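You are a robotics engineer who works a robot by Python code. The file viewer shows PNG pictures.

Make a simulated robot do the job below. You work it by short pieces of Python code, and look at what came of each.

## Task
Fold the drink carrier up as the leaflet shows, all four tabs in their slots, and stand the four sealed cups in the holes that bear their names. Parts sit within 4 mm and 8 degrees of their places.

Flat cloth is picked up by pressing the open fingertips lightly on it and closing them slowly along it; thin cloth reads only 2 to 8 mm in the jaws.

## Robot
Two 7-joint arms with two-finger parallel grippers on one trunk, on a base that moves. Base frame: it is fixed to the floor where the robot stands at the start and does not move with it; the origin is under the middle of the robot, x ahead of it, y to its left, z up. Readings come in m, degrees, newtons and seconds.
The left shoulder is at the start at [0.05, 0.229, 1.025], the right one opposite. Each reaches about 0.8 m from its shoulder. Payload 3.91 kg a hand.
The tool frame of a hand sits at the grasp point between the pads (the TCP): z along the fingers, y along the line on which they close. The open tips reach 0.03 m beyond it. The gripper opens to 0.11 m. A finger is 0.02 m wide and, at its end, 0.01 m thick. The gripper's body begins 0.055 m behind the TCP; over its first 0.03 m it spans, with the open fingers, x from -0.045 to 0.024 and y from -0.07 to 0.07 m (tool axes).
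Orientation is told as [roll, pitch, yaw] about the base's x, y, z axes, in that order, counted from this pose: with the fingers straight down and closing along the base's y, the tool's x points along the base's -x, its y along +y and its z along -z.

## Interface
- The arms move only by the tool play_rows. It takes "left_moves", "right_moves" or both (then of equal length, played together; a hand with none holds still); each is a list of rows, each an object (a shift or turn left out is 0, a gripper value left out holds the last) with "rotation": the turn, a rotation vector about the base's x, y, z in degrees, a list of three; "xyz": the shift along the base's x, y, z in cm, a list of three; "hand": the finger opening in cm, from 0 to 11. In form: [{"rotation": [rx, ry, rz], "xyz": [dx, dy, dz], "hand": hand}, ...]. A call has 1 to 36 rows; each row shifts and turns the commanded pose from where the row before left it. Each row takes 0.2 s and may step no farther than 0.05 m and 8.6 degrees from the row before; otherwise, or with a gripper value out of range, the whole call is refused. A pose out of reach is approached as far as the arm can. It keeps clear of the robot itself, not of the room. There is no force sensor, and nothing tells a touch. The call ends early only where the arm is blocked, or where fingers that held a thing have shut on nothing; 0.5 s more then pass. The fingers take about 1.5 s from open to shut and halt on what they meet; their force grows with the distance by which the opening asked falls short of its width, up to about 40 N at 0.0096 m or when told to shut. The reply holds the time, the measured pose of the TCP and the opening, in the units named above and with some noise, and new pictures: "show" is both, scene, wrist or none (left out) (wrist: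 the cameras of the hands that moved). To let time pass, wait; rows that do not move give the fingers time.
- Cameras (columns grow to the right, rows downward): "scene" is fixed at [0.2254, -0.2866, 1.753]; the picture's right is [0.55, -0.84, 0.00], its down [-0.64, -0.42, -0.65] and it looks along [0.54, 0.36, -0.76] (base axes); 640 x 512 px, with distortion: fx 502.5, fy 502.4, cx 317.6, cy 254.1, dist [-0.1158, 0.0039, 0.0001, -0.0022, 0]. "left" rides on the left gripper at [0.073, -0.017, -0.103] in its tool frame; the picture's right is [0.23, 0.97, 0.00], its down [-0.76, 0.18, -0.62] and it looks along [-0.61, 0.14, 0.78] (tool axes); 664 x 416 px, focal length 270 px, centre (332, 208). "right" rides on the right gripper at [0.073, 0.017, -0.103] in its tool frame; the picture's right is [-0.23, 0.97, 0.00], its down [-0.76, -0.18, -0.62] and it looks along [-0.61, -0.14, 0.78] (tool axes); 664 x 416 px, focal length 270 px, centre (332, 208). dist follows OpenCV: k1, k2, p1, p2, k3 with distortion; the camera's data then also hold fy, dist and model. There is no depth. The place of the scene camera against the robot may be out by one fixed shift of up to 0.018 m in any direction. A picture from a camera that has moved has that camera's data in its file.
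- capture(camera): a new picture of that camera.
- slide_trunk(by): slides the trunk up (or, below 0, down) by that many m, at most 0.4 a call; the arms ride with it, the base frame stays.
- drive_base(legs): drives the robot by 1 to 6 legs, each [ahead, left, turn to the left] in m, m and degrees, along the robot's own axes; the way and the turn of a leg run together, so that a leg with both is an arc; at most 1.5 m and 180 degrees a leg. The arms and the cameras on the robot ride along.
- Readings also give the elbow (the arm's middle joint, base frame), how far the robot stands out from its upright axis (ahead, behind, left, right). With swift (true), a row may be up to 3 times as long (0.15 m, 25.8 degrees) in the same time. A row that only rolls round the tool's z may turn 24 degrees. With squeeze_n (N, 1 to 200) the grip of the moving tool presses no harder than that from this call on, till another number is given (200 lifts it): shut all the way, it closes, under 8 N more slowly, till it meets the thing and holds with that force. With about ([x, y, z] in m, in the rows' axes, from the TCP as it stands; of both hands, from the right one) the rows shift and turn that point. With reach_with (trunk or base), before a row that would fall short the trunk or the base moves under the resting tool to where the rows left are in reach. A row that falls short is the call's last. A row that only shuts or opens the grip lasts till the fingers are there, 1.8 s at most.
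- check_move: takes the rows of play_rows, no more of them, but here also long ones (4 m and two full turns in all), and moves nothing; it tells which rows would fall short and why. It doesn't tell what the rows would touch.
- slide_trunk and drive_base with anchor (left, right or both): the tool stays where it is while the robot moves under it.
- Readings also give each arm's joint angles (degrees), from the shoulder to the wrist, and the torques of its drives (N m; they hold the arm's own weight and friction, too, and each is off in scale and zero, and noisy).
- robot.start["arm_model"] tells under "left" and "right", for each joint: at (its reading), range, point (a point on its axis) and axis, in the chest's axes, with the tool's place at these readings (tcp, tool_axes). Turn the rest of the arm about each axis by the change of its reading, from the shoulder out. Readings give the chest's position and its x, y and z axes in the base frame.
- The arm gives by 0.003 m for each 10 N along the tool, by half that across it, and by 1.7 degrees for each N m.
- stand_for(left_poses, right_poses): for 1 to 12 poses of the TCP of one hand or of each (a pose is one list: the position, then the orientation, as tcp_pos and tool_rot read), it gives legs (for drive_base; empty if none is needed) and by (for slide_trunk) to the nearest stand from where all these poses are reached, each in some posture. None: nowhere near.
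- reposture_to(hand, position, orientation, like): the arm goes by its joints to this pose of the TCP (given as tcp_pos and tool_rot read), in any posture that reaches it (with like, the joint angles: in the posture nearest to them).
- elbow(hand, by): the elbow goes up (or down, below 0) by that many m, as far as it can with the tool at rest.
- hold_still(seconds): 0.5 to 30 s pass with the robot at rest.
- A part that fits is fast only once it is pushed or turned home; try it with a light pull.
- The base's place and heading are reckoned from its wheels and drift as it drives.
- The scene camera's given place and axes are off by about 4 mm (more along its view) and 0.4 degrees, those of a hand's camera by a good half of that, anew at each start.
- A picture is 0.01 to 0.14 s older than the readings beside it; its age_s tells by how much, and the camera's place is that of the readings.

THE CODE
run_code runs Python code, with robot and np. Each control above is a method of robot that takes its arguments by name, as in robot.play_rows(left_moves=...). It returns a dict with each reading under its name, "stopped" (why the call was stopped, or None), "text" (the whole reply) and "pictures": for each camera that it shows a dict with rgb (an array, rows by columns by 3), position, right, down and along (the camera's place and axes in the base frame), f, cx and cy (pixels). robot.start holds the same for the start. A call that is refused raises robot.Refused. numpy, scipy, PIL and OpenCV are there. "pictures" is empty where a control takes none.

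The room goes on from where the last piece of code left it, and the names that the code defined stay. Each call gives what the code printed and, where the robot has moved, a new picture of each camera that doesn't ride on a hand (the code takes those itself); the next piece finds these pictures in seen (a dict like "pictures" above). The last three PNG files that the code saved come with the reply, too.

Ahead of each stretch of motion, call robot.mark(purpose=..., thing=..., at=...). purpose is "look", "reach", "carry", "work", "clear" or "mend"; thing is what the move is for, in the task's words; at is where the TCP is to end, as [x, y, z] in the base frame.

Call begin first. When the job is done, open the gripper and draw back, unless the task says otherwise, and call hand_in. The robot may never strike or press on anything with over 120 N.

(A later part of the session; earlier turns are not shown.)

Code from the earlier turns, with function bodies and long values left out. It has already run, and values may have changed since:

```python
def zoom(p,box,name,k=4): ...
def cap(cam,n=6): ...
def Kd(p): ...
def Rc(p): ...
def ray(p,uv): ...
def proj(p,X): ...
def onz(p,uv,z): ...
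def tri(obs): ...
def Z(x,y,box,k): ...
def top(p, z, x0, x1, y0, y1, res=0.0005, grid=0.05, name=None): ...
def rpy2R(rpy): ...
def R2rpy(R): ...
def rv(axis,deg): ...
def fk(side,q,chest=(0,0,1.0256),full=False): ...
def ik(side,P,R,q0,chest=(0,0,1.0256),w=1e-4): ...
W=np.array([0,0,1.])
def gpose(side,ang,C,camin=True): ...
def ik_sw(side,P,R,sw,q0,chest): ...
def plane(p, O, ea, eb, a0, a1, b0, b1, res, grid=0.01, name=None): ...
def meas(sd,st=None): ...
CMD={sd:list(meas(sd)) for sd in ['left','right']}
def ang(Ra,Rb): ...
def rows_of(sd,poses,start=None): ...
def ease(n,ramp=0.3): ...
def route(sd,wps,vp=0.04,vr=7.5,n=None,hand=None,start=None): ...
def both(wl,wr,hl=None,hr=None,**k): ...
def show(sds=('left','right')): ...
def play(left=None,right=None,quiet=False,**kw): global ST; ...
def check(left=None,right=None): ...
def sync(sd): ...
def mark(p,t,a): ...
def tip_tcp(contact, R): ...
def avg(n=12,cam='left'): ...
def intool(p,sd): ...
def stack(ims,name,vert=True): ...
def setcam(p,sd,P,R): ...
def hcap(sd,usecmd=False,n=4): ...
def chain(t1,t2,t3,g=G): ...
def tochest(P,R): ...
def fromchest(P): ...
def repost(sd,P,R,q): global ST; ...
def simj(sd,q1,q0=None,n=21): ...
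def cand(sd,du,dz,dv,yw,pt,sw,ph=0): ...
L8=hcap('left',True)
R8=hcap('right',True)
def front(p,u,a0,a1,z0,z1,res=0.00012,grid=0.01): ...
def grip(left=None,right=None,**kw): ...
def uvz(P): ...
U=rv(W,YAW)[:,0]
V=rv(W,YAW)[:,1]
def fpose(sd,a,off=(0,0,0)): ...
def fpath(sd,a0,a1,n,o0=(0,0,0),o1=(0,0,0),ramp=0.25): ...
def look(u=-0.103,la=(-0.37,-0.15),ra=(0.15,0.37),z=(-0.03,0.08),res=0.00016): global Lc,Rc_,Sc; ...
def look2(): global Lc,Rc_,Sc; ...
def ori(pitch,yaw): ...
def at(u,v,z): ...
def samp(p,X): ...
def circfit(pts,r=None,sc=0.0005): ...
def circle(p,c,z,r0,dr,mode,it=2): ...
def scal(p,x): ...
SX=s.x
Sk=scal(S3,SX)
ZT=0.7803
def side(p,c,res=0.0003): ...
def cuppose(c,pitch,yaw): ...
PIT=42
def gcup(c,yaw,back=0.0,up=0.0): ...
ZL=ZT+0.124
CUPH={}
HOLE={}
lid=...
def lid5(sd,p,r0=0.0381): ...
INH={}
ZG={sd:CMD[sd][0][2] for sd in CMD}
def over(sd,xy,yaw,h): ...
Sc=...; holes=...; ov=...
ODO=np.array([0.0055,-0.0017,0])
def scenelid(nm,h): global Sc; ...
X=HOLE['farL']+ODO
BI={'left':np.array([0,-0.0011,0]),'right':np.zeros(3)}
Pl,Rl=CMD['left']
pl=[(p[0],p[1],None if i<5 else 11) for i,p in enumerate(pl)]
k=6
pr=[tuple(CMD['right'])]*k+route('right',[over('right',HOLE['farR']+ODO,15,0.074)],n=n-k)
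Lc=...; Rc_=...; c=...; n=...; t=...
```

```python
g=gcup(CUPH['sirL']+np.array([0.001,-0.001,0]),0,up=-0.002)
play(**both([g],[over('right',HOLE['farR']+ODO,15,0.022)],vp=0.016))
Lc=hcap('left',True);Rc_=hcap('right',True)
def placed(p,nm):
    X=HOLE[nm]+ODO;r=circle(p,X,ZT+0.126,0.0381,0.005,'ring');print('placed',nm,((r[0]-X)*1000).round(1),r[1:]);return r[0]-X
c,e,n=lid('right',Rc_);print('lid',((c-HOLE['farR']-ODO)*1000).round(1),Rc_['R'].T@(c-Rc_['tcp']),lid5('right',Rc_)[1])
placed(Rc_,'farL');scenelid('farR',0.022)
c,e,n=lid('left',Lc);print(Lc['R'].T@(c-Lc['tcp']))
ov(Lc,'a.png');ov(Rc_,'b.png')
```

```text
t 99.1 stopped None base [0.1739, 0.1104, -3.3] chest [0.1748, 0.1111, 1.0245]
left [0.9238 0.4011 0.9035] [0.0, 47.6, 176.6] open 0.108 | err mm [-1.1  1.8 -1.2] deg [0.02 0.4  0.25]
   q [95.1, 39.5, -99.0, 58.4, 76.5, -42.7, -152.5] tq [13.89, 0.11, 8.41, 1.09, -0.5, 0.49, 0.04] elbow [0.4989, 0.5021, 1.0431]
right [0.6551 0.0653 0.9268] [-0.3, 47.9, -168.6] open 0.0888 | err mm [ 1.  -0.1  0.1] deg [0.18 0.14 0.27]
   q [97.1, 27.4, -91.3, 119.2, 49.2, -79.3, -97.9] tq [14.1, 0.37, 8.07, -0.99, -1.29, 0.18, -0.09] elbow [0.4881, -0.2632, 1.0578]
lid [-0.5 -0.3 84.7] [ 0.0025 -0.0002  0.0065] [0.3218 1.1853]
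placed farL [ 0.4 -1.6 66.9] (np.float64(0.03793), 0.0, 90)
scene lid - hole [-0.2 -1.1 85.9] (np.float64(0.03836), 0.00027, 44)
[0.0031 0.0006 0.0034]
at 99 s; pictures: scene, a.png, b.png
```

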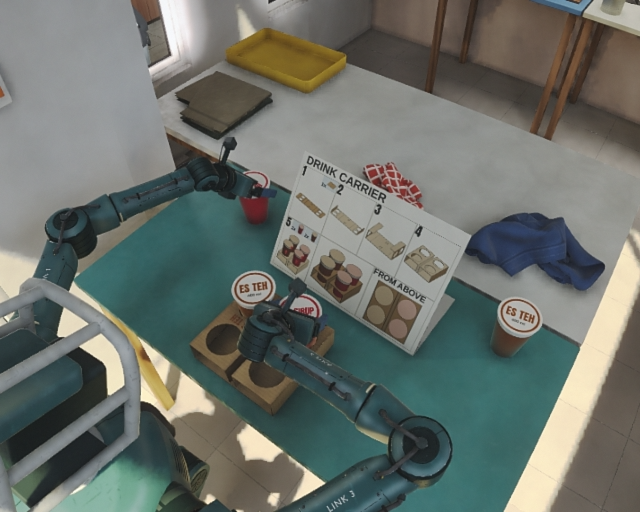

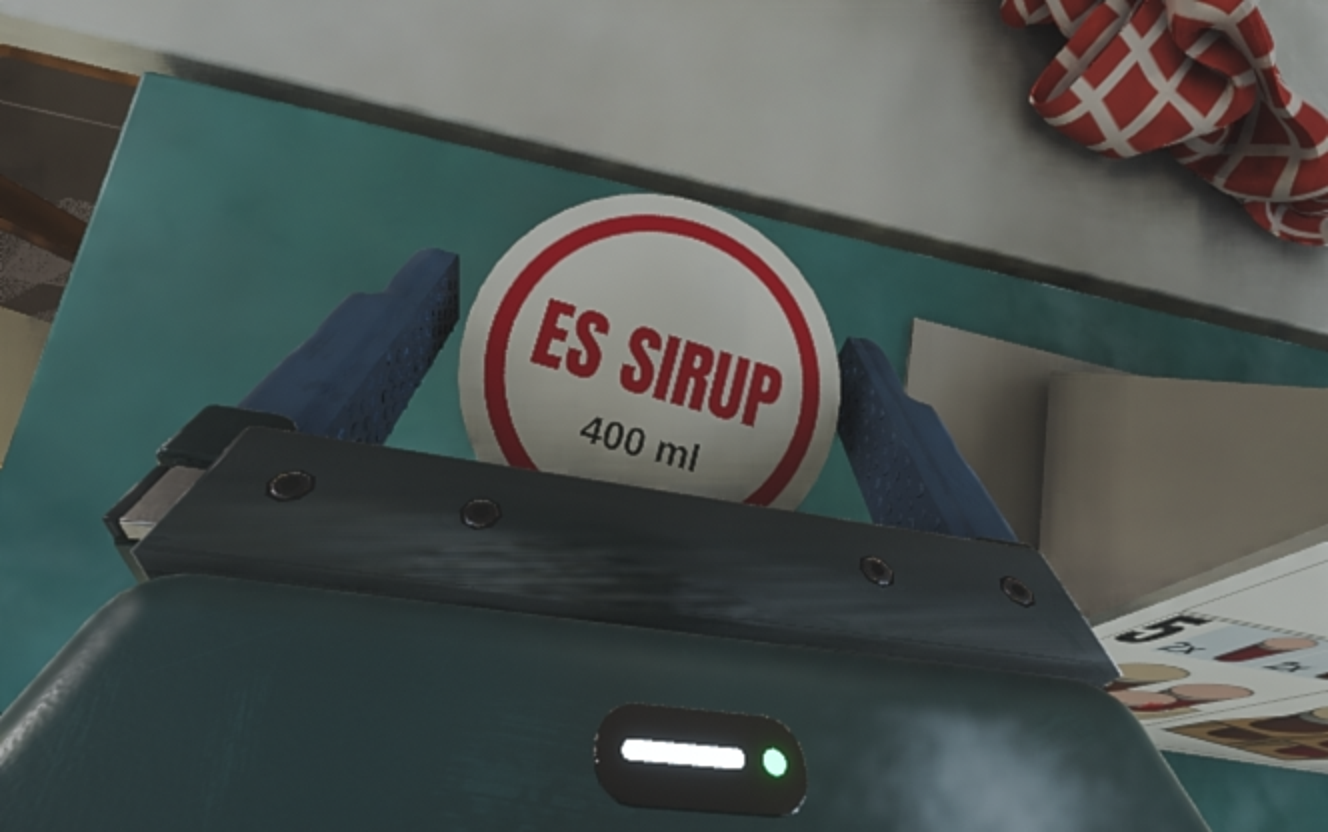

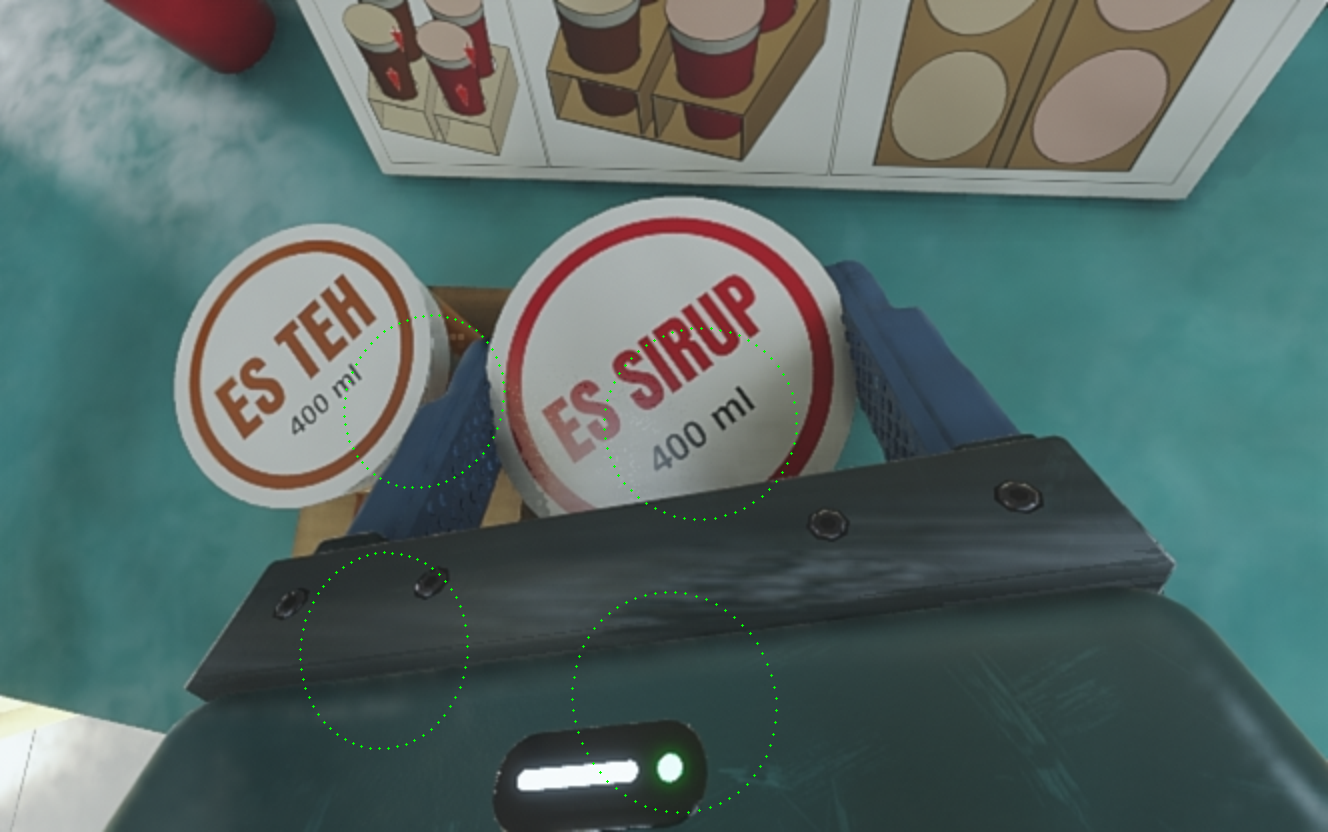

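```python
play(right=route('right',[over('right',HOLE['farR']+ODO+np.array([0.0003,0,0]),15,0.0)],vp=0.008))
mark('clear','ES SIRUP cup',CMD['right'][0]+0.06*W)
grip(left=0,right=10.2,squeeze_n=16)
Lc=hcap('left',True);Rc_=hcap('right',True)
placed(Rc_,'farL');placed(Rc_,'farR')
c,e,n=lid('left',Lc);INH['left']=Lc['R'].T@(c-Lc['tcp']);ZG['left']=CMD['left'][0][2];print(INH['left'],lid5('left',Lc))
ov(Rc_,'b.png')
```

```text
t 100.0 stopped None base [0.1739, 0.1103, -3.3] chest [0.1742, 0.1103, 1.0249]
right [0.6531 0.0664 0.9079] [-0.5, 48.3, -168.8] open 0.0891 | err mm [-1.3  1.   3.2] deg [ 0.39 -0.23  0.22]
   q [94.9, 27.4, -93.0, 119.6, 45.4, -78.4, -96.3] tq [8.77, -0.06, 3.5, -0.19, 0.17, 0.17, -0.07] elbow [0.4865, -0.2656, 1.0468]
t 101.4 stopped None base [0.1739, 0.1104, -3.3] chest [0.1745, 0.1103, 1.0247]
left [0.925  0.402  0.9052] [-0.1, 47.8, 176.3] open 0.0891 | err mm [0.1 2.7 0.5] deg [0.08 0.2  0.02]
   q [95.2, 39.6, -99.1, 58.9, 76.1, -42.8, -152.2] tq [14.1, 0.67, 8.05, 0.76, -0.47, 0.48, 0.07] elbow [0.4977, 0.506, 1.0456]
right [0.6529 0.0665 0.903 ] [-0.2, 47.9, -168.6] open 0.1018 | err mm [-1.5  1.1 -1.7] deg [0.11 0.12 0.2 ]
   q [94.6, 27.2, -93.4, 119.4, 45.3, -78.4, -96.3] tq [12.38, -0.24, 6.25, -0.19, -0.89, -0.01, -0.04] elbow [0.4856, -0.2629, 1.0477]
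placed farL [ 0.1 -1.6 66.9] (np.float64(0.03789), 1e-05, 90)
placed farR [-0.5  0.2 66.9] (np.float64(0.03791), 3e-05, 74)
[0.0033 0.0001 0.0041] (array([0.9303, 0.3997, 0.9035]), array([-0.1775,  0.0398]), np.int64(88))
at 101 s; pictures: scene, b.png
```

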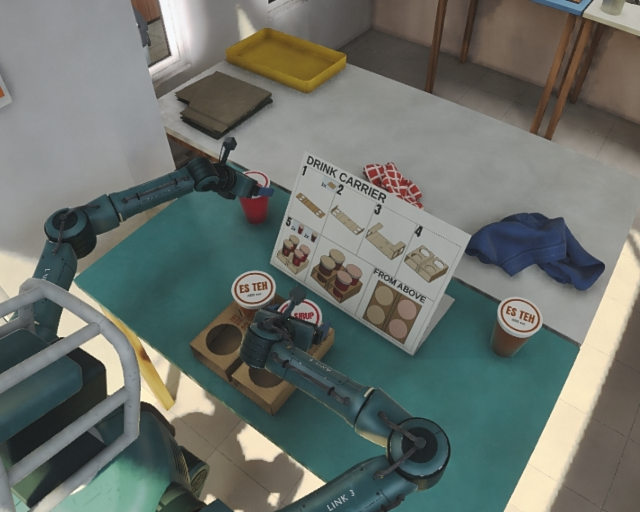

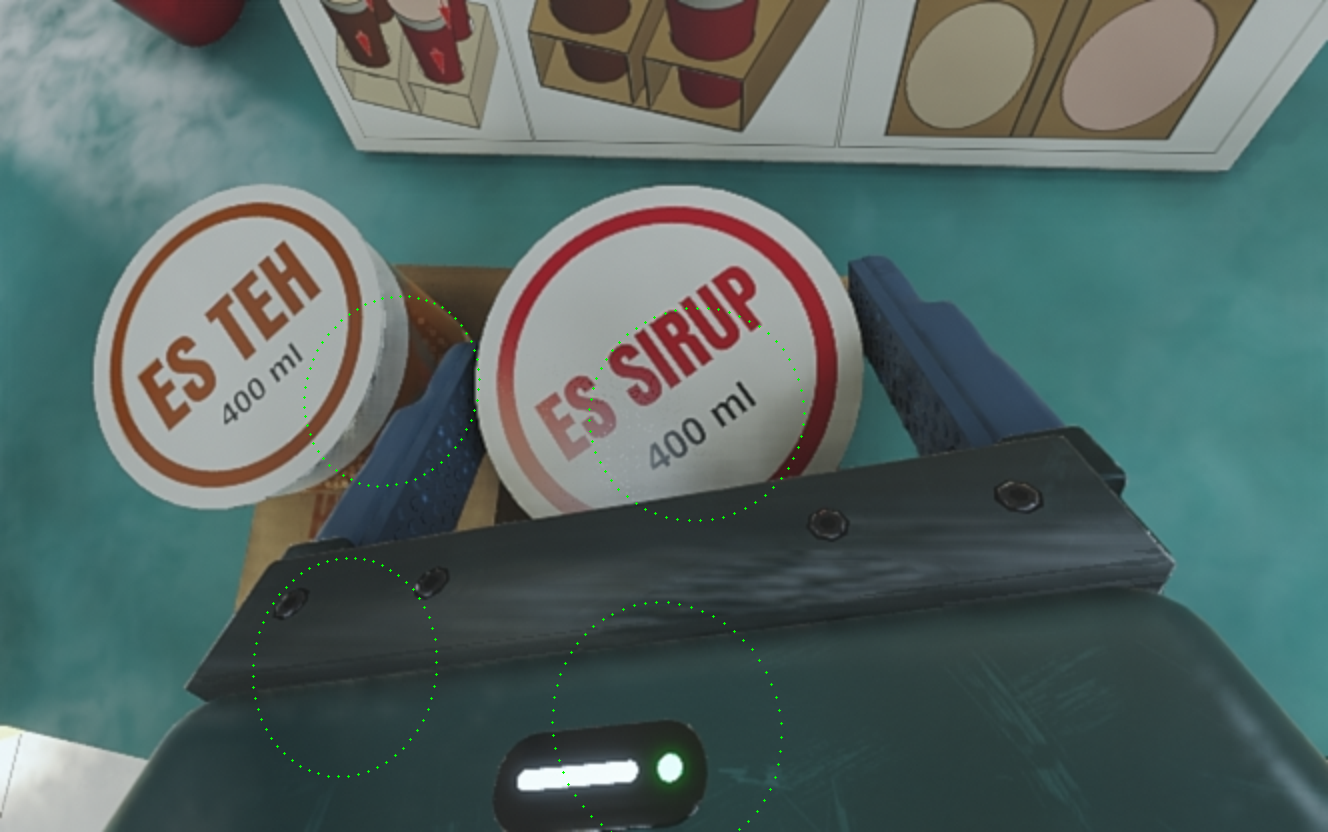

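```python
LF=[onz(Sk,(270,263),ZT),onz(Sk,(412.8,355.7),ZT),tri([(Sk,(471.5,234.5)),(R8,(368,134.5))])[0],tri([(Sk,(305,151.5)),(L8,(228.5,75))])[0]];print(np.array(LF))
aa,bb=np.meshgrid(np.linspace(0,1,40),np.linspace(0,1,30));aa=aa.ravel()[:,None];bb=bb.ravel()[:,None]
LFP=(LF[0]*(1-aa)+LF[1]*aa)*(1-bb)+(LF[3]*(1-aa)+LF[2]*aa)*bb+ODO
from scipy.spatial import cKDTree
def cuppts(c,top):
    th=np.radians(np.arange(0,360,10));o=[]
    for h in np.linspace(0,0.123,10): r=0.045-0.0155*h/0.123;o.append(np.c_[c[0]+r*np.cos(th),c[1]+r*np.sin(th),0*th+top-h])
    for r in (0.01,0.02,0.03): o+= [np.c_[c[0]+r*np.cos(th),c[1]+r*np.sin(th),0*th+top-h] for h in (0,0.123)]
    return np.vstack(o)
def handpts(op):
    f=[[x,s*(op/2+t),z] for x in (-.01,.01) for s in (-1,1) for z in np.linspace(-.055,.03,10) for t in (0,0.01 if z>0 else 0.014)]
    b=[[x,y,z] for x in (-.045,0,.024) for y in np.linspace(-.07,.07,8) for z in (-.055,-.085)]
    c=[[x,y,z] for x in (.05,.10) for y in (-.04,.04) for z in (-.085,-.14)]
    return np.array(f+b+c)
def clearance(sd,poses,obst,op,held):
    T=cKDTree(obst);o=[]
    for p in poses:
        X=p[0]+handpts(op)@p[1].T
        if held: c=p[0]+p[1]@INH[sd];X=np.vstack([X,cuppts(c,c[2])])
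        o.append(int(T.query(X)[0].min()*1000))
    return o
Pr,Rr=CMD['right'];Pl,Rl=CMD['left']
tg=HOLE['nearR']+ODO+BI['left']
wr=[(Pr+0.055*W-0.012*Rr[:,2],Rr),(np.array([0.70,-0.17,0.985]),ori(PIT,0)),gcup(CUPH['teaR'],-12,0.055,0.006)]
wl=[(Pl+0.06*W-0.01*U,Rl),over('left',(0.78,0.36),-6,0.152),over('left',(0.62,0.16),-20,0.155),over('left',tg,-25,0.135),over('left',tg,-25,0.074)]
mv=both(wl,wr,vp=0.033)
mv['right']=[(p[0],p[1],None if i<8 else 11) for i,p in enumerate(mv['right'])]
PL=np.vstack([cuppts(HOLE[k]+ODO,ZT+0.126) for k in ('farL','farR')])
cl=[clearance('left',mv['left'],LFP,0.09,True),clearance('left',mv['left'],PL,0.09,True),clearance('right',mv['right']+[gcup(CUPH['teaR'],-12)],LFP,0.11,False),clearance('right',mv['right'],PL,0.102,False)]
for c in cl: print(c)
if min(cl[0])>30 and min(cl[1])>12 and min(cl[2])>30 and min(cl[3])>=4 and check(left=mv['left']+[over('left',tg,-25,0)],right=mv['right']+[gcup(CUPH['teaR'],-12)]):
    mark('carry','ES SIRUP cup',over('left',tg,-25,0.003)[0])
    play(**mv)
    Lc=hcap('left',True);Rc_=hcap('right',True)
    c,e,n=lid('left',Lc);print('lid',((c-HOLE['nearR']-ODO)*1000).round(1),Lc['R'].T@(c-Lc['tcp']),lid5('left',Lc)[1])
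    placed(Lc,'farL');placed(Lc,'farR');scenelid('nearR',0.074)
    r=circle(Rc_,CUPH['teaR'],ZL-0.001,0.0381,0.005,'ring');print(r,CUPH['teaR']);CUPH['teaR']=r[0]
    ov(Lc,'a.png');ov(Rc_,'b.png')
```

```text
[[ 0.813   0.2687  0.7803]
 [ 0.7734 -0.1485  0.7803]
 [ 0.9197 -0.1611  1.0453]
 [ 0.9561  0.2545  1.0426]]
[75, 76, 79, 83, 83, 85, 84, 84, 96, 102, 112, 121, 128, 137, 148, 163, 178, 193, 207, 222, 238, 249, 251, 247, 239, 232, 228, 225, 224]
[174, 175, 176, 179, 182, 185, 187, 184, 178, 170, 145, 123, 98, 70, 43, 29, 29, 29, 30, 29, 28, 28, 31, 29, 27, 26, 24, 23, 23]
[140, 144, 149, 157, 167, 175, 178, 178, 177, 174, 169, 164, 158, 153, 150, 139, 128, 113, 96, 78, 65, 59, 59, 64, 65, 66, 68, 69, 69, 65]
[6, 8, 6, 6, 16, 30, 35, 38, 41, 44, 46, 48, 64, 90, 118, 140, 153, 165, 179, 193, 208, 220, 231, 241, 250, 257, 262, 265, 266]
every row is in reach
t 107.5 stopped None base [0.1739, 0.1104, -3.3] chest [0.1759, 0.1109, 1.0247]
left [0.5521 0.0769 0.9786] [0.0, 47.4, 151.3] open 0.089 | err mm [-0.6  2.5 -0.1] deg [ 0.29  0.53 -0.05]
   q [119.4, 24.2, -96.1, 132.3, 65.3, -72.8, -88.2] tq [9.75, 1.9, 9.52, -1.41, -1.68, -0.09, 0.0] elbow [0.501, 0.431, 1.1641]
right [ 0.8623 -0.2991  0.9504] [-0.3, 47.7, 164.3] open 0.1097 | err mm [-1.2 -0.4  0.9] deg [0.27 0.23 0.17]
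   q [95.8, 43.9, -89.8, 65.1, 62.9, -56.6, -138.8] tq [14.79, -0.57, 5.97, 0.02, -0.51, 0.61, 0.0] elbow [0.4394, -0.3338, 1.047]
lid [ -0.3  -0.4 138.3] [0.0033 0.0001 0.0049] [-0.282   0.2671]
placed farL [-1.2 -1.3 66.9] (np.float64(0.03839), 2e-05, 90)
placed farR [-0.8 -1.1 66.9] (np.float64(0.03841), 2e-05, 70)
scene lid - hole [  1.3   1.  137.9] (np.float64(0.03828), 0.00013, 65)
(array([ 0.9113, -0.3111,  0.9033]), np.float64(0.03814), 1e-05, 90) [ 0.9085 -0.3113  0.9043]
at 108 s; pictures: scene, a.png, b.png
```

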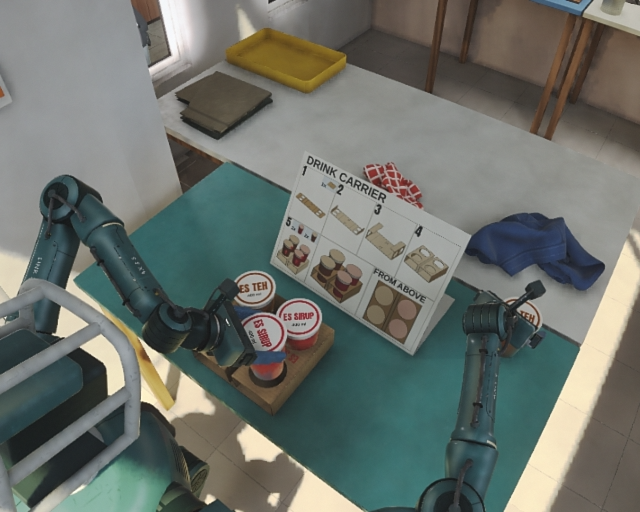

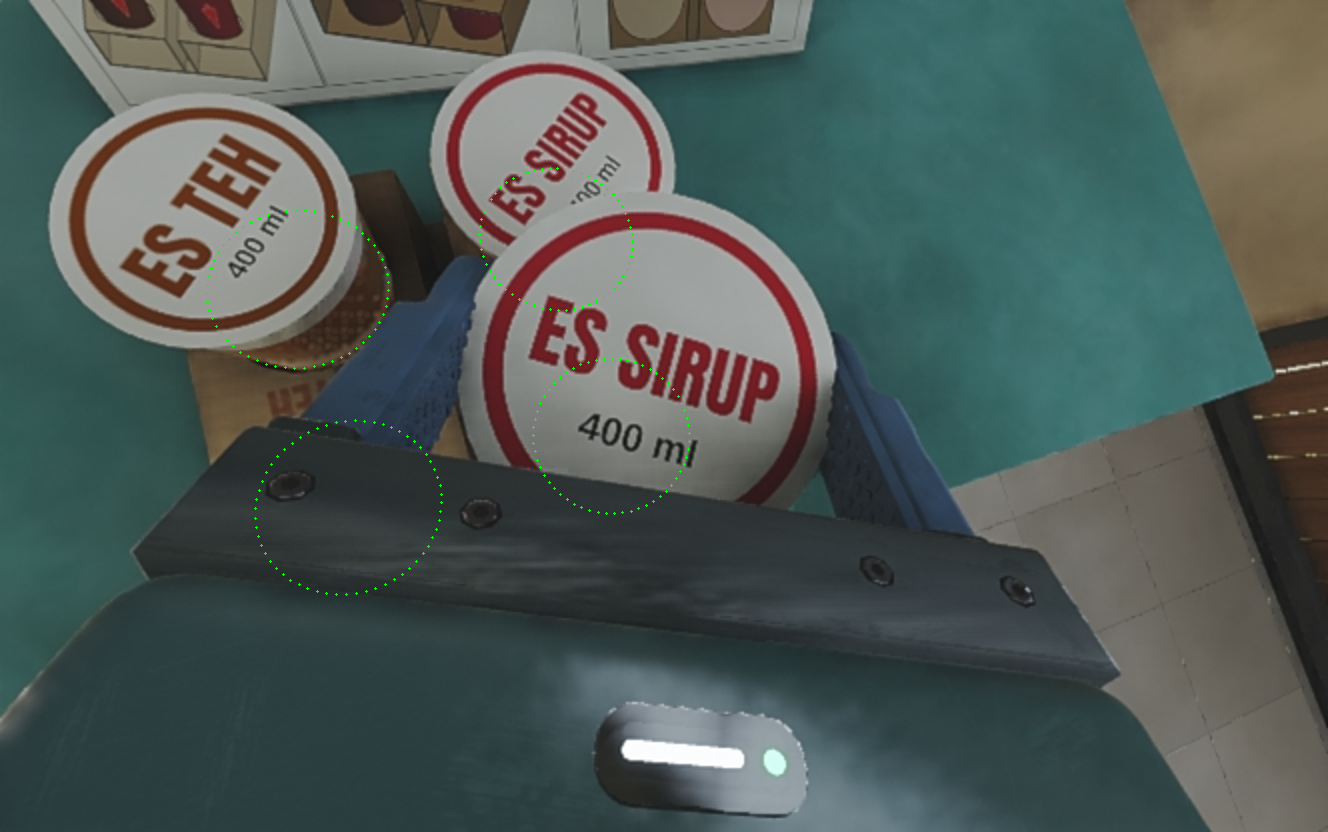

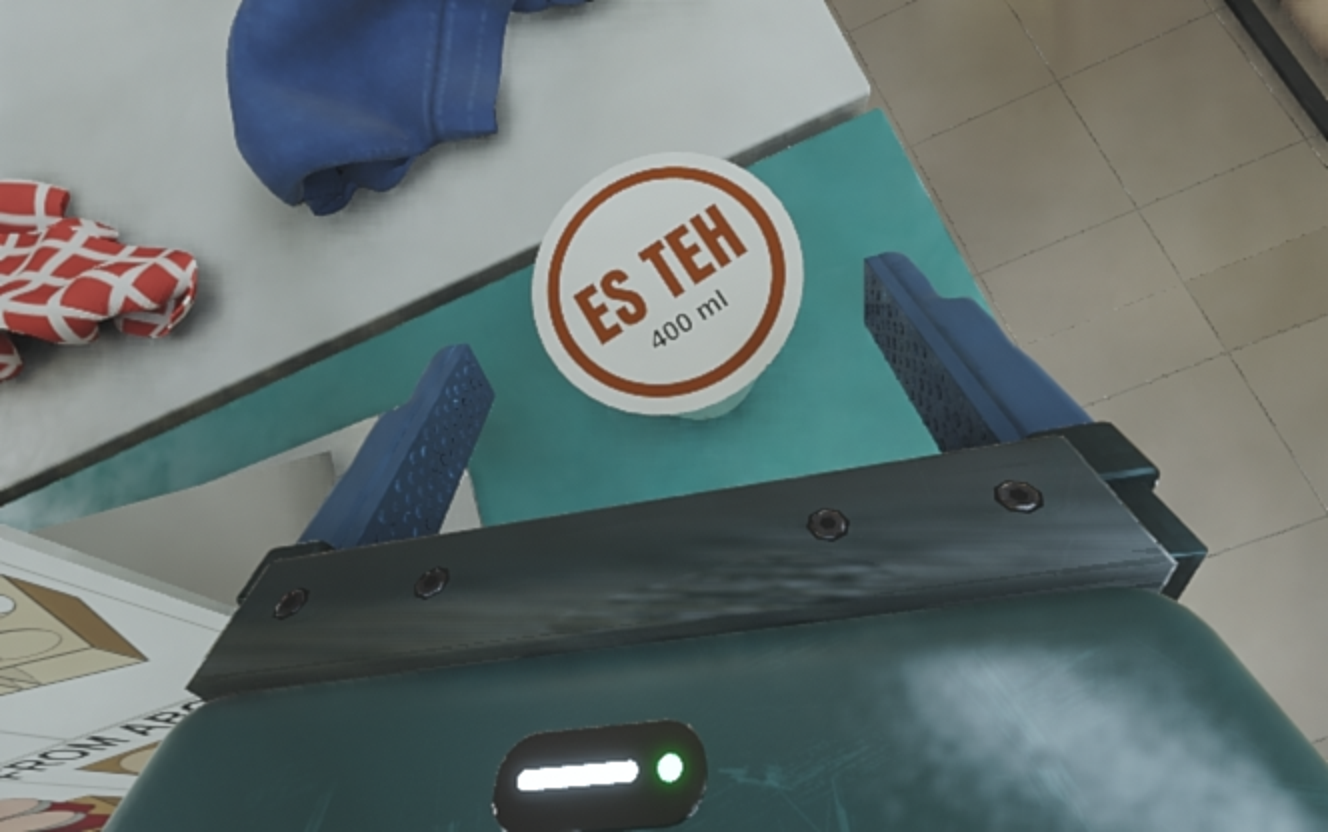

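```python
tg=tg+np.array([-0.0006,-0.0008,0])
pl=route('left',[over('left',tg,-25,0.0)],n=10)
pr=route('right',[gcup(CUPH['teaR'],-12,up=-0.002)],n=10)
play(left=pl,right=pr)
Lc=hcap('left');Rc_=hcap('right',True)
c,e,n=lid('left',Lc);print('lid',((c-HOLE['nearR']-ODO)*1000).round(1),Lc['R'].T@(c-Lc['tcp']),lid5('left',Lc)[1])
placed(Lc,'farL');placed(Lc,'farR');d=scenelid('nearR',0.003)
c,e,n=lid('right',Rc_);tr_=Rc_['R'].T@(c-Rc_['tcp']);print(tr_)
if np.linalg.norm(d[:2])<0.0025 and abs(tr_[0])<0.0065 and abs(tr_[1])<0.004:
    mark('clear','ES SIRUP cup',CMD['left'][0]+0.06*W)
    grip(left=10.4,right=0,squeeze_n=16)
    Lc=hcap('left',True);Rc_=hcap('right',True)
    for k in ('farL','farR','nearR'): placed(Lc,k)
    c,e,n=lid('right',Rc_);INH['right']=Rc_['R'].T@(c-Rc_['tcp']);ZG['right']=CMD['right'][0][2];print(INH['right'],lid5('right',Rc_))
ov(Lc,'a.png');ov(Rc_,'b.png')
```

```text
t 109.8 stopped None base [0.1739, 0.1104, -3.3] chest [0.1755, 0.1109, 1.0247]
left [0.5512 0.074  0.9074] [-0.1, 47.8, 151.1] open 0.089 | err mm [-0.9  0.4  2.7] deg [ 0.16  0.14 -0.18]
   q [111.6, 21.0, -105.1, 134.6, 49.7, -73.0, -79.8] tq [8.6, 1.24, 5.92, 0.91, -0.39, -0.15, 0.1] elbow [0.5214, 0.4129, 1.1272]
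right [ 0.9051 -0.31    0.9048] [-0.4, 47.8, 164.2] open 0.1097 | err mm [-0.5 -0.5  0.1] deg [0.31 0.12 0.15]
   q [90.3, 34.4, -88.4, 45.7, 66.0, -48.4, -147.9] tq [16.35, -0.59, 4.44, -0.15, -0.4, 0.61, -0.04] elbow [0.4718, -0.2943, 1.0264]
lid [-1.5 -1.6 67.3] [0.0032 0.0001 0.0045] [-0.0816 -0.0613]
placed farL [-3.2 -1.7 66.9] (np.float64(0.0382), 3e-05, 26)
placed farR [-3.2 -0.7 66.9] (np.float64(0.03808), 1e-05, 44)
scene lid - hole [ 1.2 -0.6 66.9] (np.float64(0.03845), 0.00017, 67)
[ 0.0024 -0.0004  0.0063]
t 111.4 stopped None base [0.1739, 0.1104, -3.3] chest [0.1756, 0.111, 1.0245]
left [0.5525 0.0746 0.9043] [0.0, 47.8, 151.1] open 0.1041 | err mm [ 0.4  1.  -0.4] deg [ 0.1   0.18 -0.25]
   q [111.4, 20.9, -105.3, 134.7, 49.2, -73.1, -79.6] tq [9.33, 1.91, 7.67, 0.35, -1.02, -0.16, 0.0] elbow [0.5197, 0.411, 1.128]
right [ 0.9046 -0.3097  0.9045] [-0.4, 47.8, 164.2] open 0.0893 | err mm [-1.  -0.2 -0.2] deg [0.31 0.12 0.15]
   q [90.3, 34.7, -88.4, 46.1, 65.9, -48.4, -147.6] tq [16.31, 0.13, 5.08, -0.18, -0.35, 0.51, -0.04] elbow [0.469, -0.2972, 1.0243]
placed farL [-3.1 -2.2 66.9] (np.float64(0.03828), 6e-05, 24)
placed farR [-2.9 -0.8 66.9] (np.float64(0.03794), 1e-05, 42)
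placed nearR [-0.7 -2.1 66.9] (np.float64(0.03794), 4e-05, 76)
[ 0.003  -0.0001  0.0062] (array([ 0.9117, -0.311 ,  0.9025]), array([ 0.0008, -0.0403]), np.int64(92))
at 111 s; pictures: scene, a.png, b.png
```

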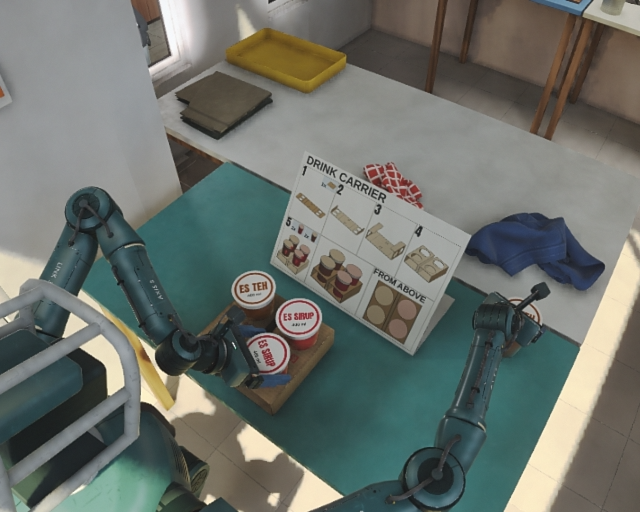

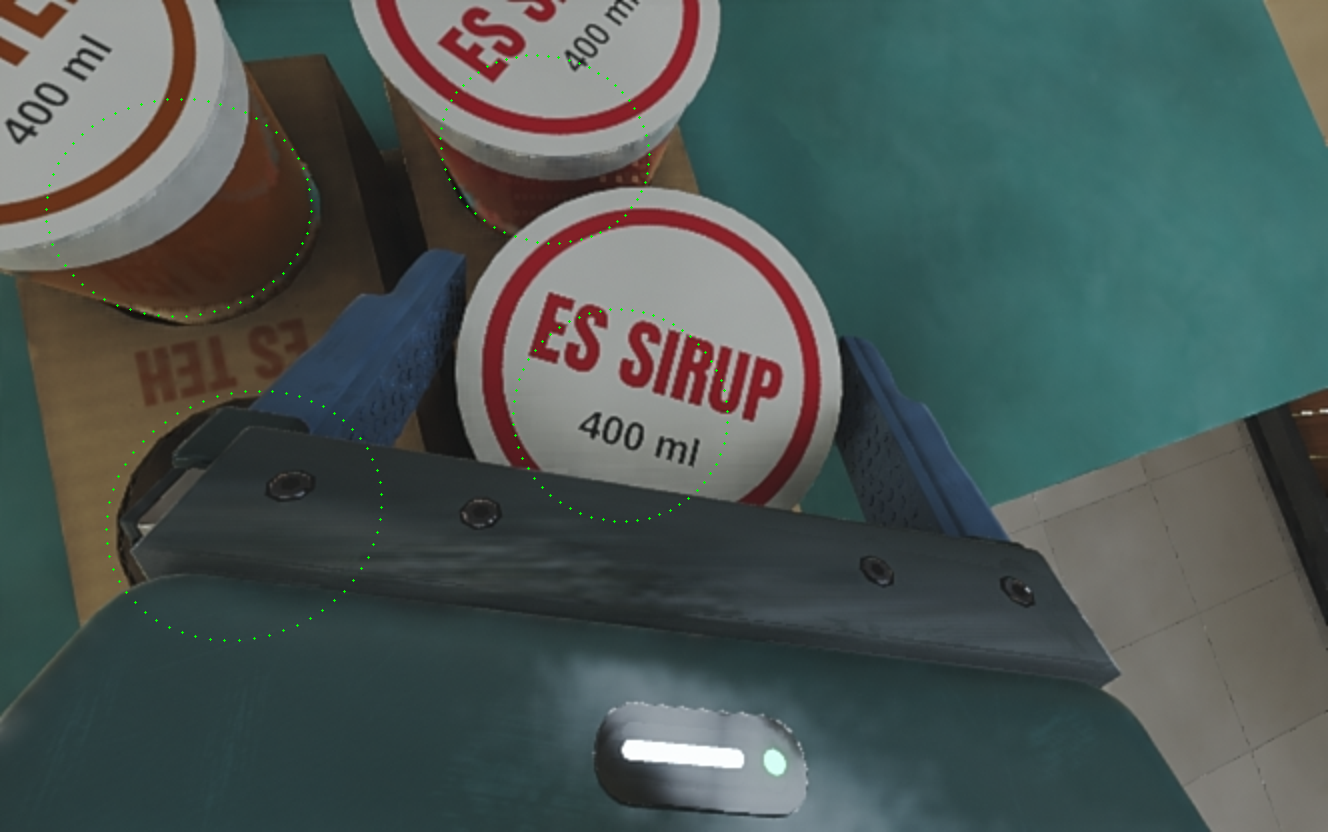

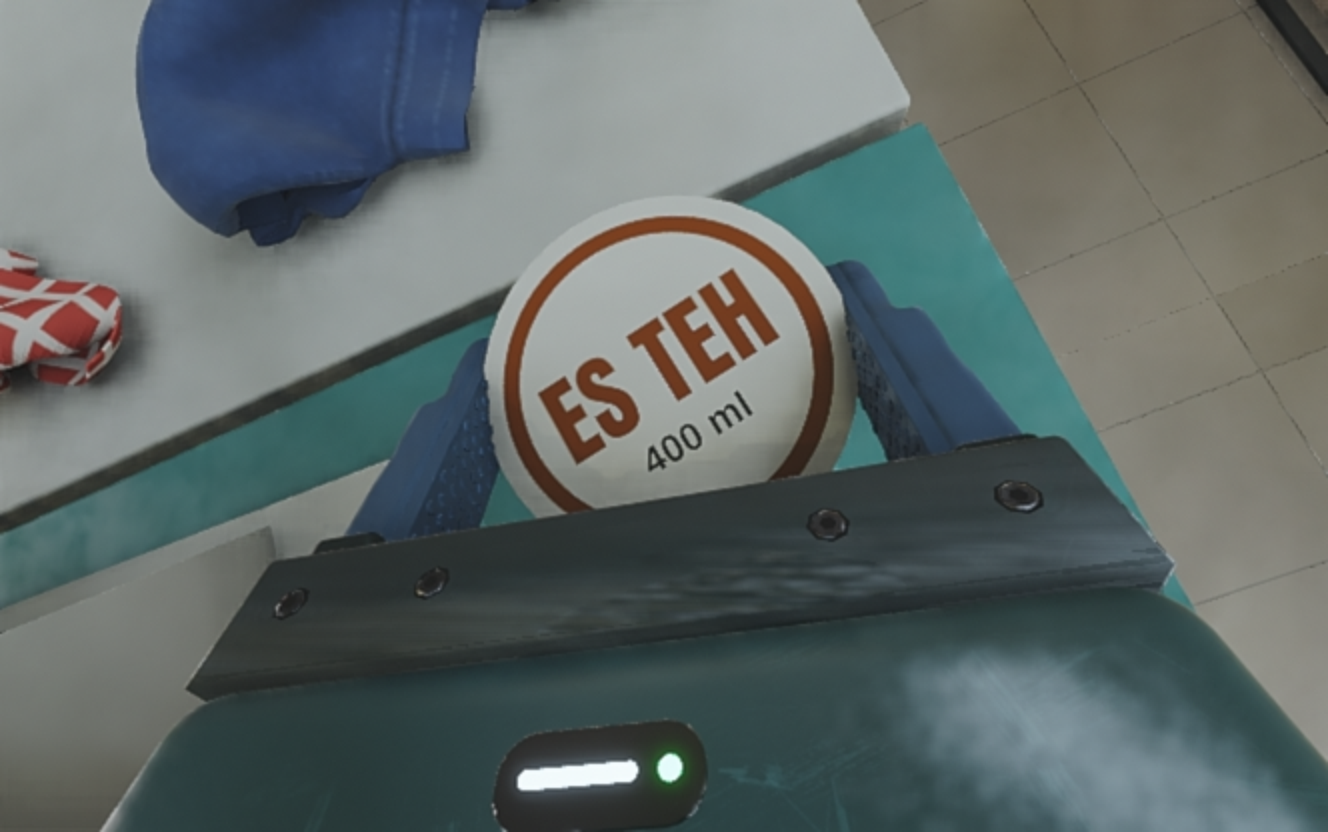

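```python
Pr,Rr=CMD['right'];Pl,Rl=CMD['left']
tg=HOLE['nearL']+ODO+np.array([-0.0005,-0.001,0]);YW=10
wl=[(Pl+0.06*W-0.008*Rl[:,2],Rl),(np.array([0.585,0.27,1.0]),ori(PIT,-20)),(np.array([0.61,0.45,1.0]),ori(PIT,-16))]
wr=[(Pr+0.06*W-0.012*U,Rr),over('right',(0.75,-0.265),-6,0.15),over('right',(0.60,0.03),6,0.158),over('right',tg,YW,0.145),over('right',tg,YW,0.074)]
pr=route('right',wr,vp=0.034);pl=route('left',wl,vp=0.034);pl=pl+[pl[-1]]*(len(pr)-len(pl))
PL=np.vstack([cuppts(HOLE[k]+ODO,ZT+0.126) for k in ('farL','farR','nearR')])
cl=[clearance('right',pr,LFP,0.09,True),clearance('right',pr,PL,0.09,True),clearance('left',pl,PL,0.104,False),clearance('right',[over('right',tg,YW,h) for h in (0.06,0.04,0.02,0.01,0,-0.002)],PL,0.101,False)]
for c in cl: print(c)
if min(cl[0])>30 and min(cl[1])>12 and min(cl[2])>=4 and min(cl[3])>=4 and check(left=pl[::2]+[pl[-1]]*2,right=pr[::2]+[pr[-1],over('right',tg,YW,0)]):
    mark('carry','ES TEH cup',over('right',tg,YW,0.003)[0])
    play(left=pl,right=pr)
    Lc=hcap('left',True);Rc_=hcap('right',True)
    c,e,n=lid('right',Rc_);print('lid',((c-HOLE['nearL']-ODO)*1000).round(1),Rc_['R'].T@(c-Rc_['tcp']),lid5('right',Rc_)[1])
    for k in ('farL','farR','nearR'): placed(Rc_,k)
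    scenelid('nearL',0.074)
    ov(Lc,'a.png');ov(Rc_,'b.png')
```

```text
[64, 65, 65, 66, 67, 71, 78, 87, 91, 97, 111, 117, 120, 123, 128, 137, 150, 167, 182, 197, 210, 221, 233, 244, 253, 258, 259, 257, 250, 241, 235, 231, 229, 228]
[288, 289, 289, 290, 291, 292, 292, 288, 282, 276, 266, 258, 247, 230, 202, 171, 138, 104, 73, 46, 32, 31, 30, 29, 27, 35, 35, 32, 29, 28, 25, 24, 23, 23]
[6, 5, 6, 25, 39, 47, 54, 59, 67, 82, 83, 89, 102, 121, 139, 154, 166, 173, 176, 176, 176, 176, 176, 176, 176, 176, 176, 176, 176, 176, 176, 176, 176, 176]
[36, 21, 14, 10, 9, 9]
every row is in reach
t 118.5 stopped None base [0.1739, 0.1104, -3.3] chest [0.1759, 0.111, 1.0246]
left [0.6094 0.4515 0.9996] [0.0, 47.9, 160.4] open 0.1041 | err mm [-0.6  1.5 -0.4] deg [0.03 0.09 0.05]
   q [119.6, 97.1, -95.0, 127.4, 89.1, -65.3, -163.1] tq [4.38, -5.75, 8.22, 0.35, -0.33, 0.52, 0.02] elbow [0.2399, 0.6456, 1.013]
right [0.5554 0.1932 0.9799] [0.1, 47.8, -173.7] open 0.0893 | err mm [-2.   1.7  1.2] deg [-0.09  0.19 -0.12]
   q [114.3, -1.4, -90.2, 112.9, 65.9, -92.7, -74.1] tq [10.64, 3.21, 6.13, -2.36, -1.4, -0.42, -0.01] elbow [0.4939, -0.1112, 1.1513]
lid [ -1.8  -0.2 138.4] [ 0.0033 -0.0002  0.0056] [-0.4156  2.3534]
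placed farL [-1.4  1.5 66.9] (np.float64(0.03802), 4e-05, 68)
placed farR [-1.7  2.7 66.9] (np.float64(0.03802), 1e-05, 90)
placed nearR [ 0.1  2.  66.9] (np.float64(0.03824), 6e-05, 58)
scene lid - hole [  0.3  -1.2 137.9] (np.float64(0.03817), 0.00017, 54)
at 118 s; pictures: scene, a.png, b.png
```

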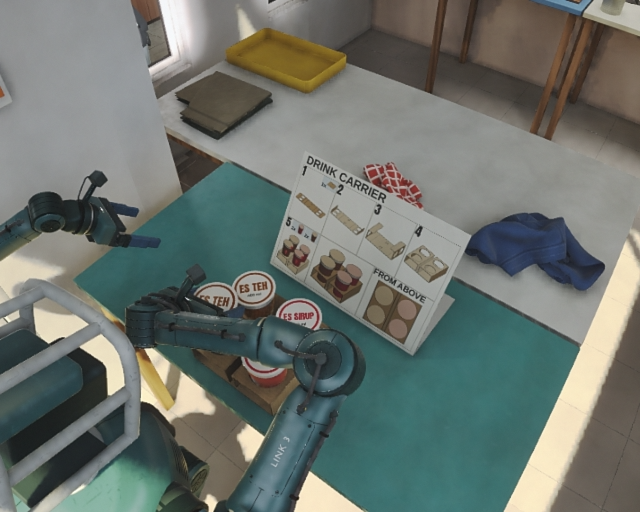

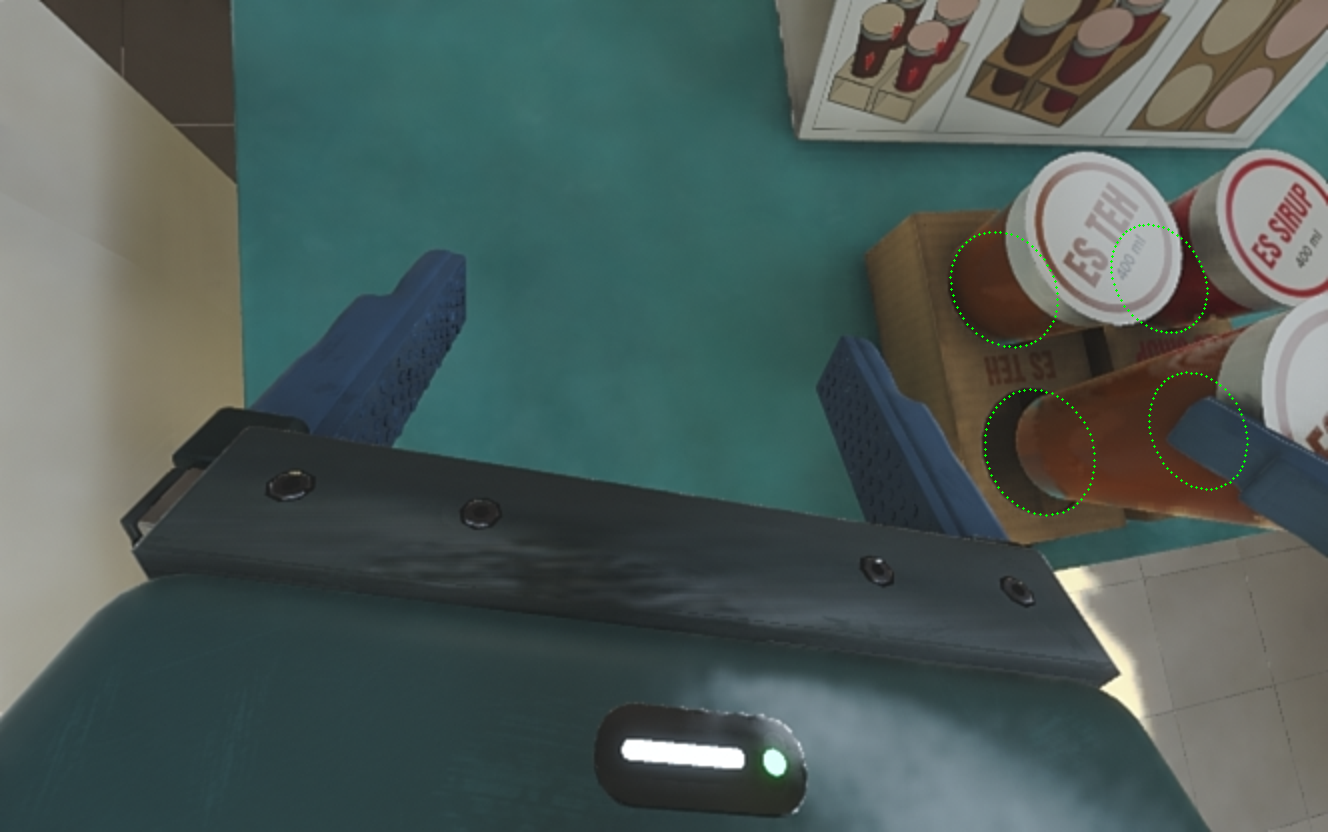

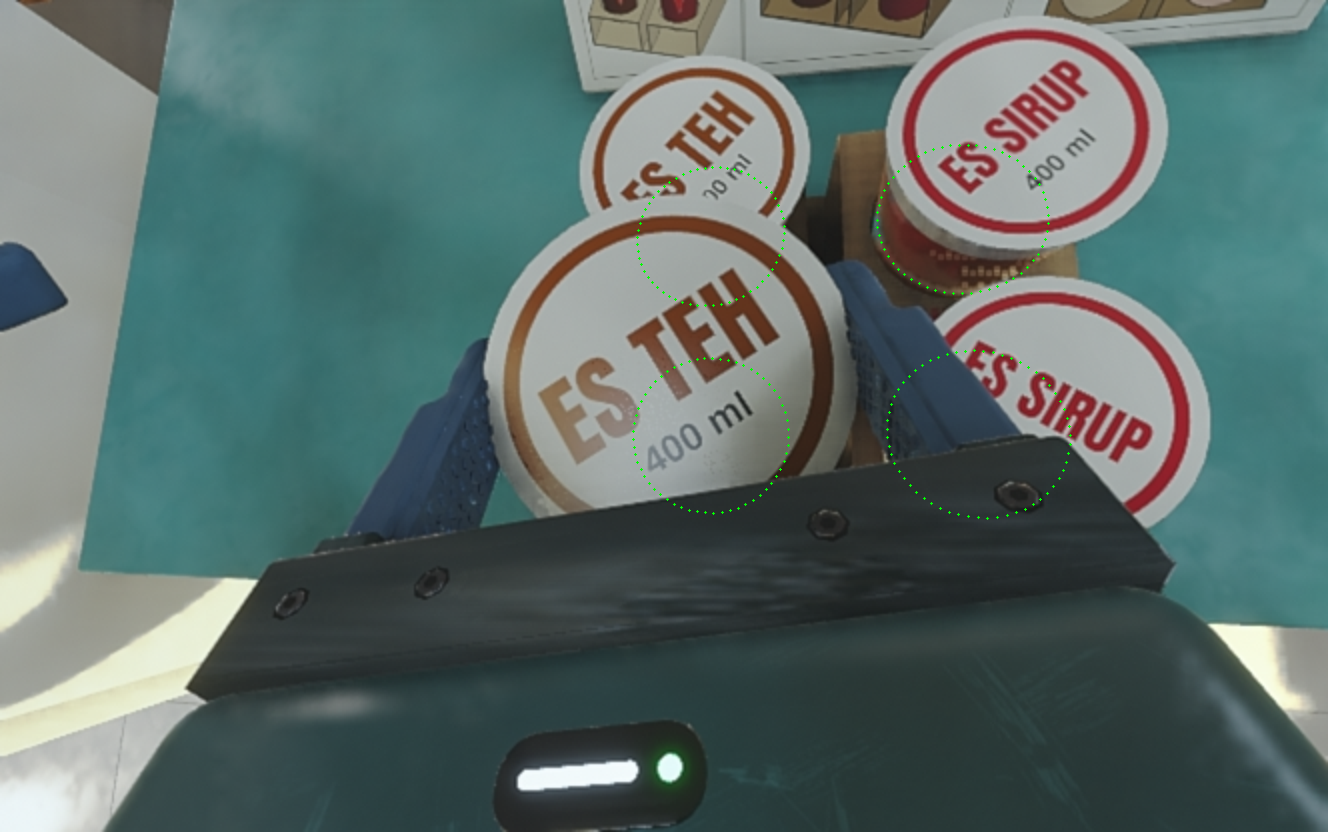

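```python
tg=tg+np.array([0.0,0.0017,0])
play(right=route('right',[over('right',tg,YW,0.04),over('right',tg,YW,0.0)],n=10))
Lc=hcap('left',True);Rc_=hcap('right')
c,e,n=lid('right',Rc_);print('lid',((c-HOLE['nearL']-ODO)*1000).round(1),Rc_['R'].T@(c-Rc_['tcp']))
for k in ('farL','farR','nearR'): placed(Rc_,k)
d=scenelid('nearL',0.003)
ov(Lc,'a.png');ov(Rc_,'b.png')
```

```text
t 120.7 stopped None base [0.1739, 0.1103, -3.3] chest [0.1755, 0.1107, 1.0248]
right [0.5567 0.194  0.9082] [0.2, 48.2, -173.6] open 0.0893 | err mm [-0.7  0.8  3.5] deg [-0.11 -0.21 -0.1 ]
   q [108.2, -4.2, -99.1, 114.7, 56.9, -90.5, -67.1] tq [8.75, 0.09, 4.88, -0.88, -0.15, 0.37, 0.03] elbow [0.508, -0.0949, 1.114]
lid [-2.5  2.1 67.6] [ 0.0033 -0.0002  0.0055]
placed farL [-3.1  2.2 66.9] (np.float64(0.03781), 8e-05, 45)
placed farR [-3.3  4.1 66.9] (np.float64(0.03767), 5e-05, 25)
placed nearR [-0.7  3.1 66.9] (np.float64(0.03785), 5e-05, 55)
scene lid - hole [ 0.9  0.  66.9] (np.float64(0.03803), 0.00021, 58)
at 121 s; pictures: scene, a.png, b.png
```

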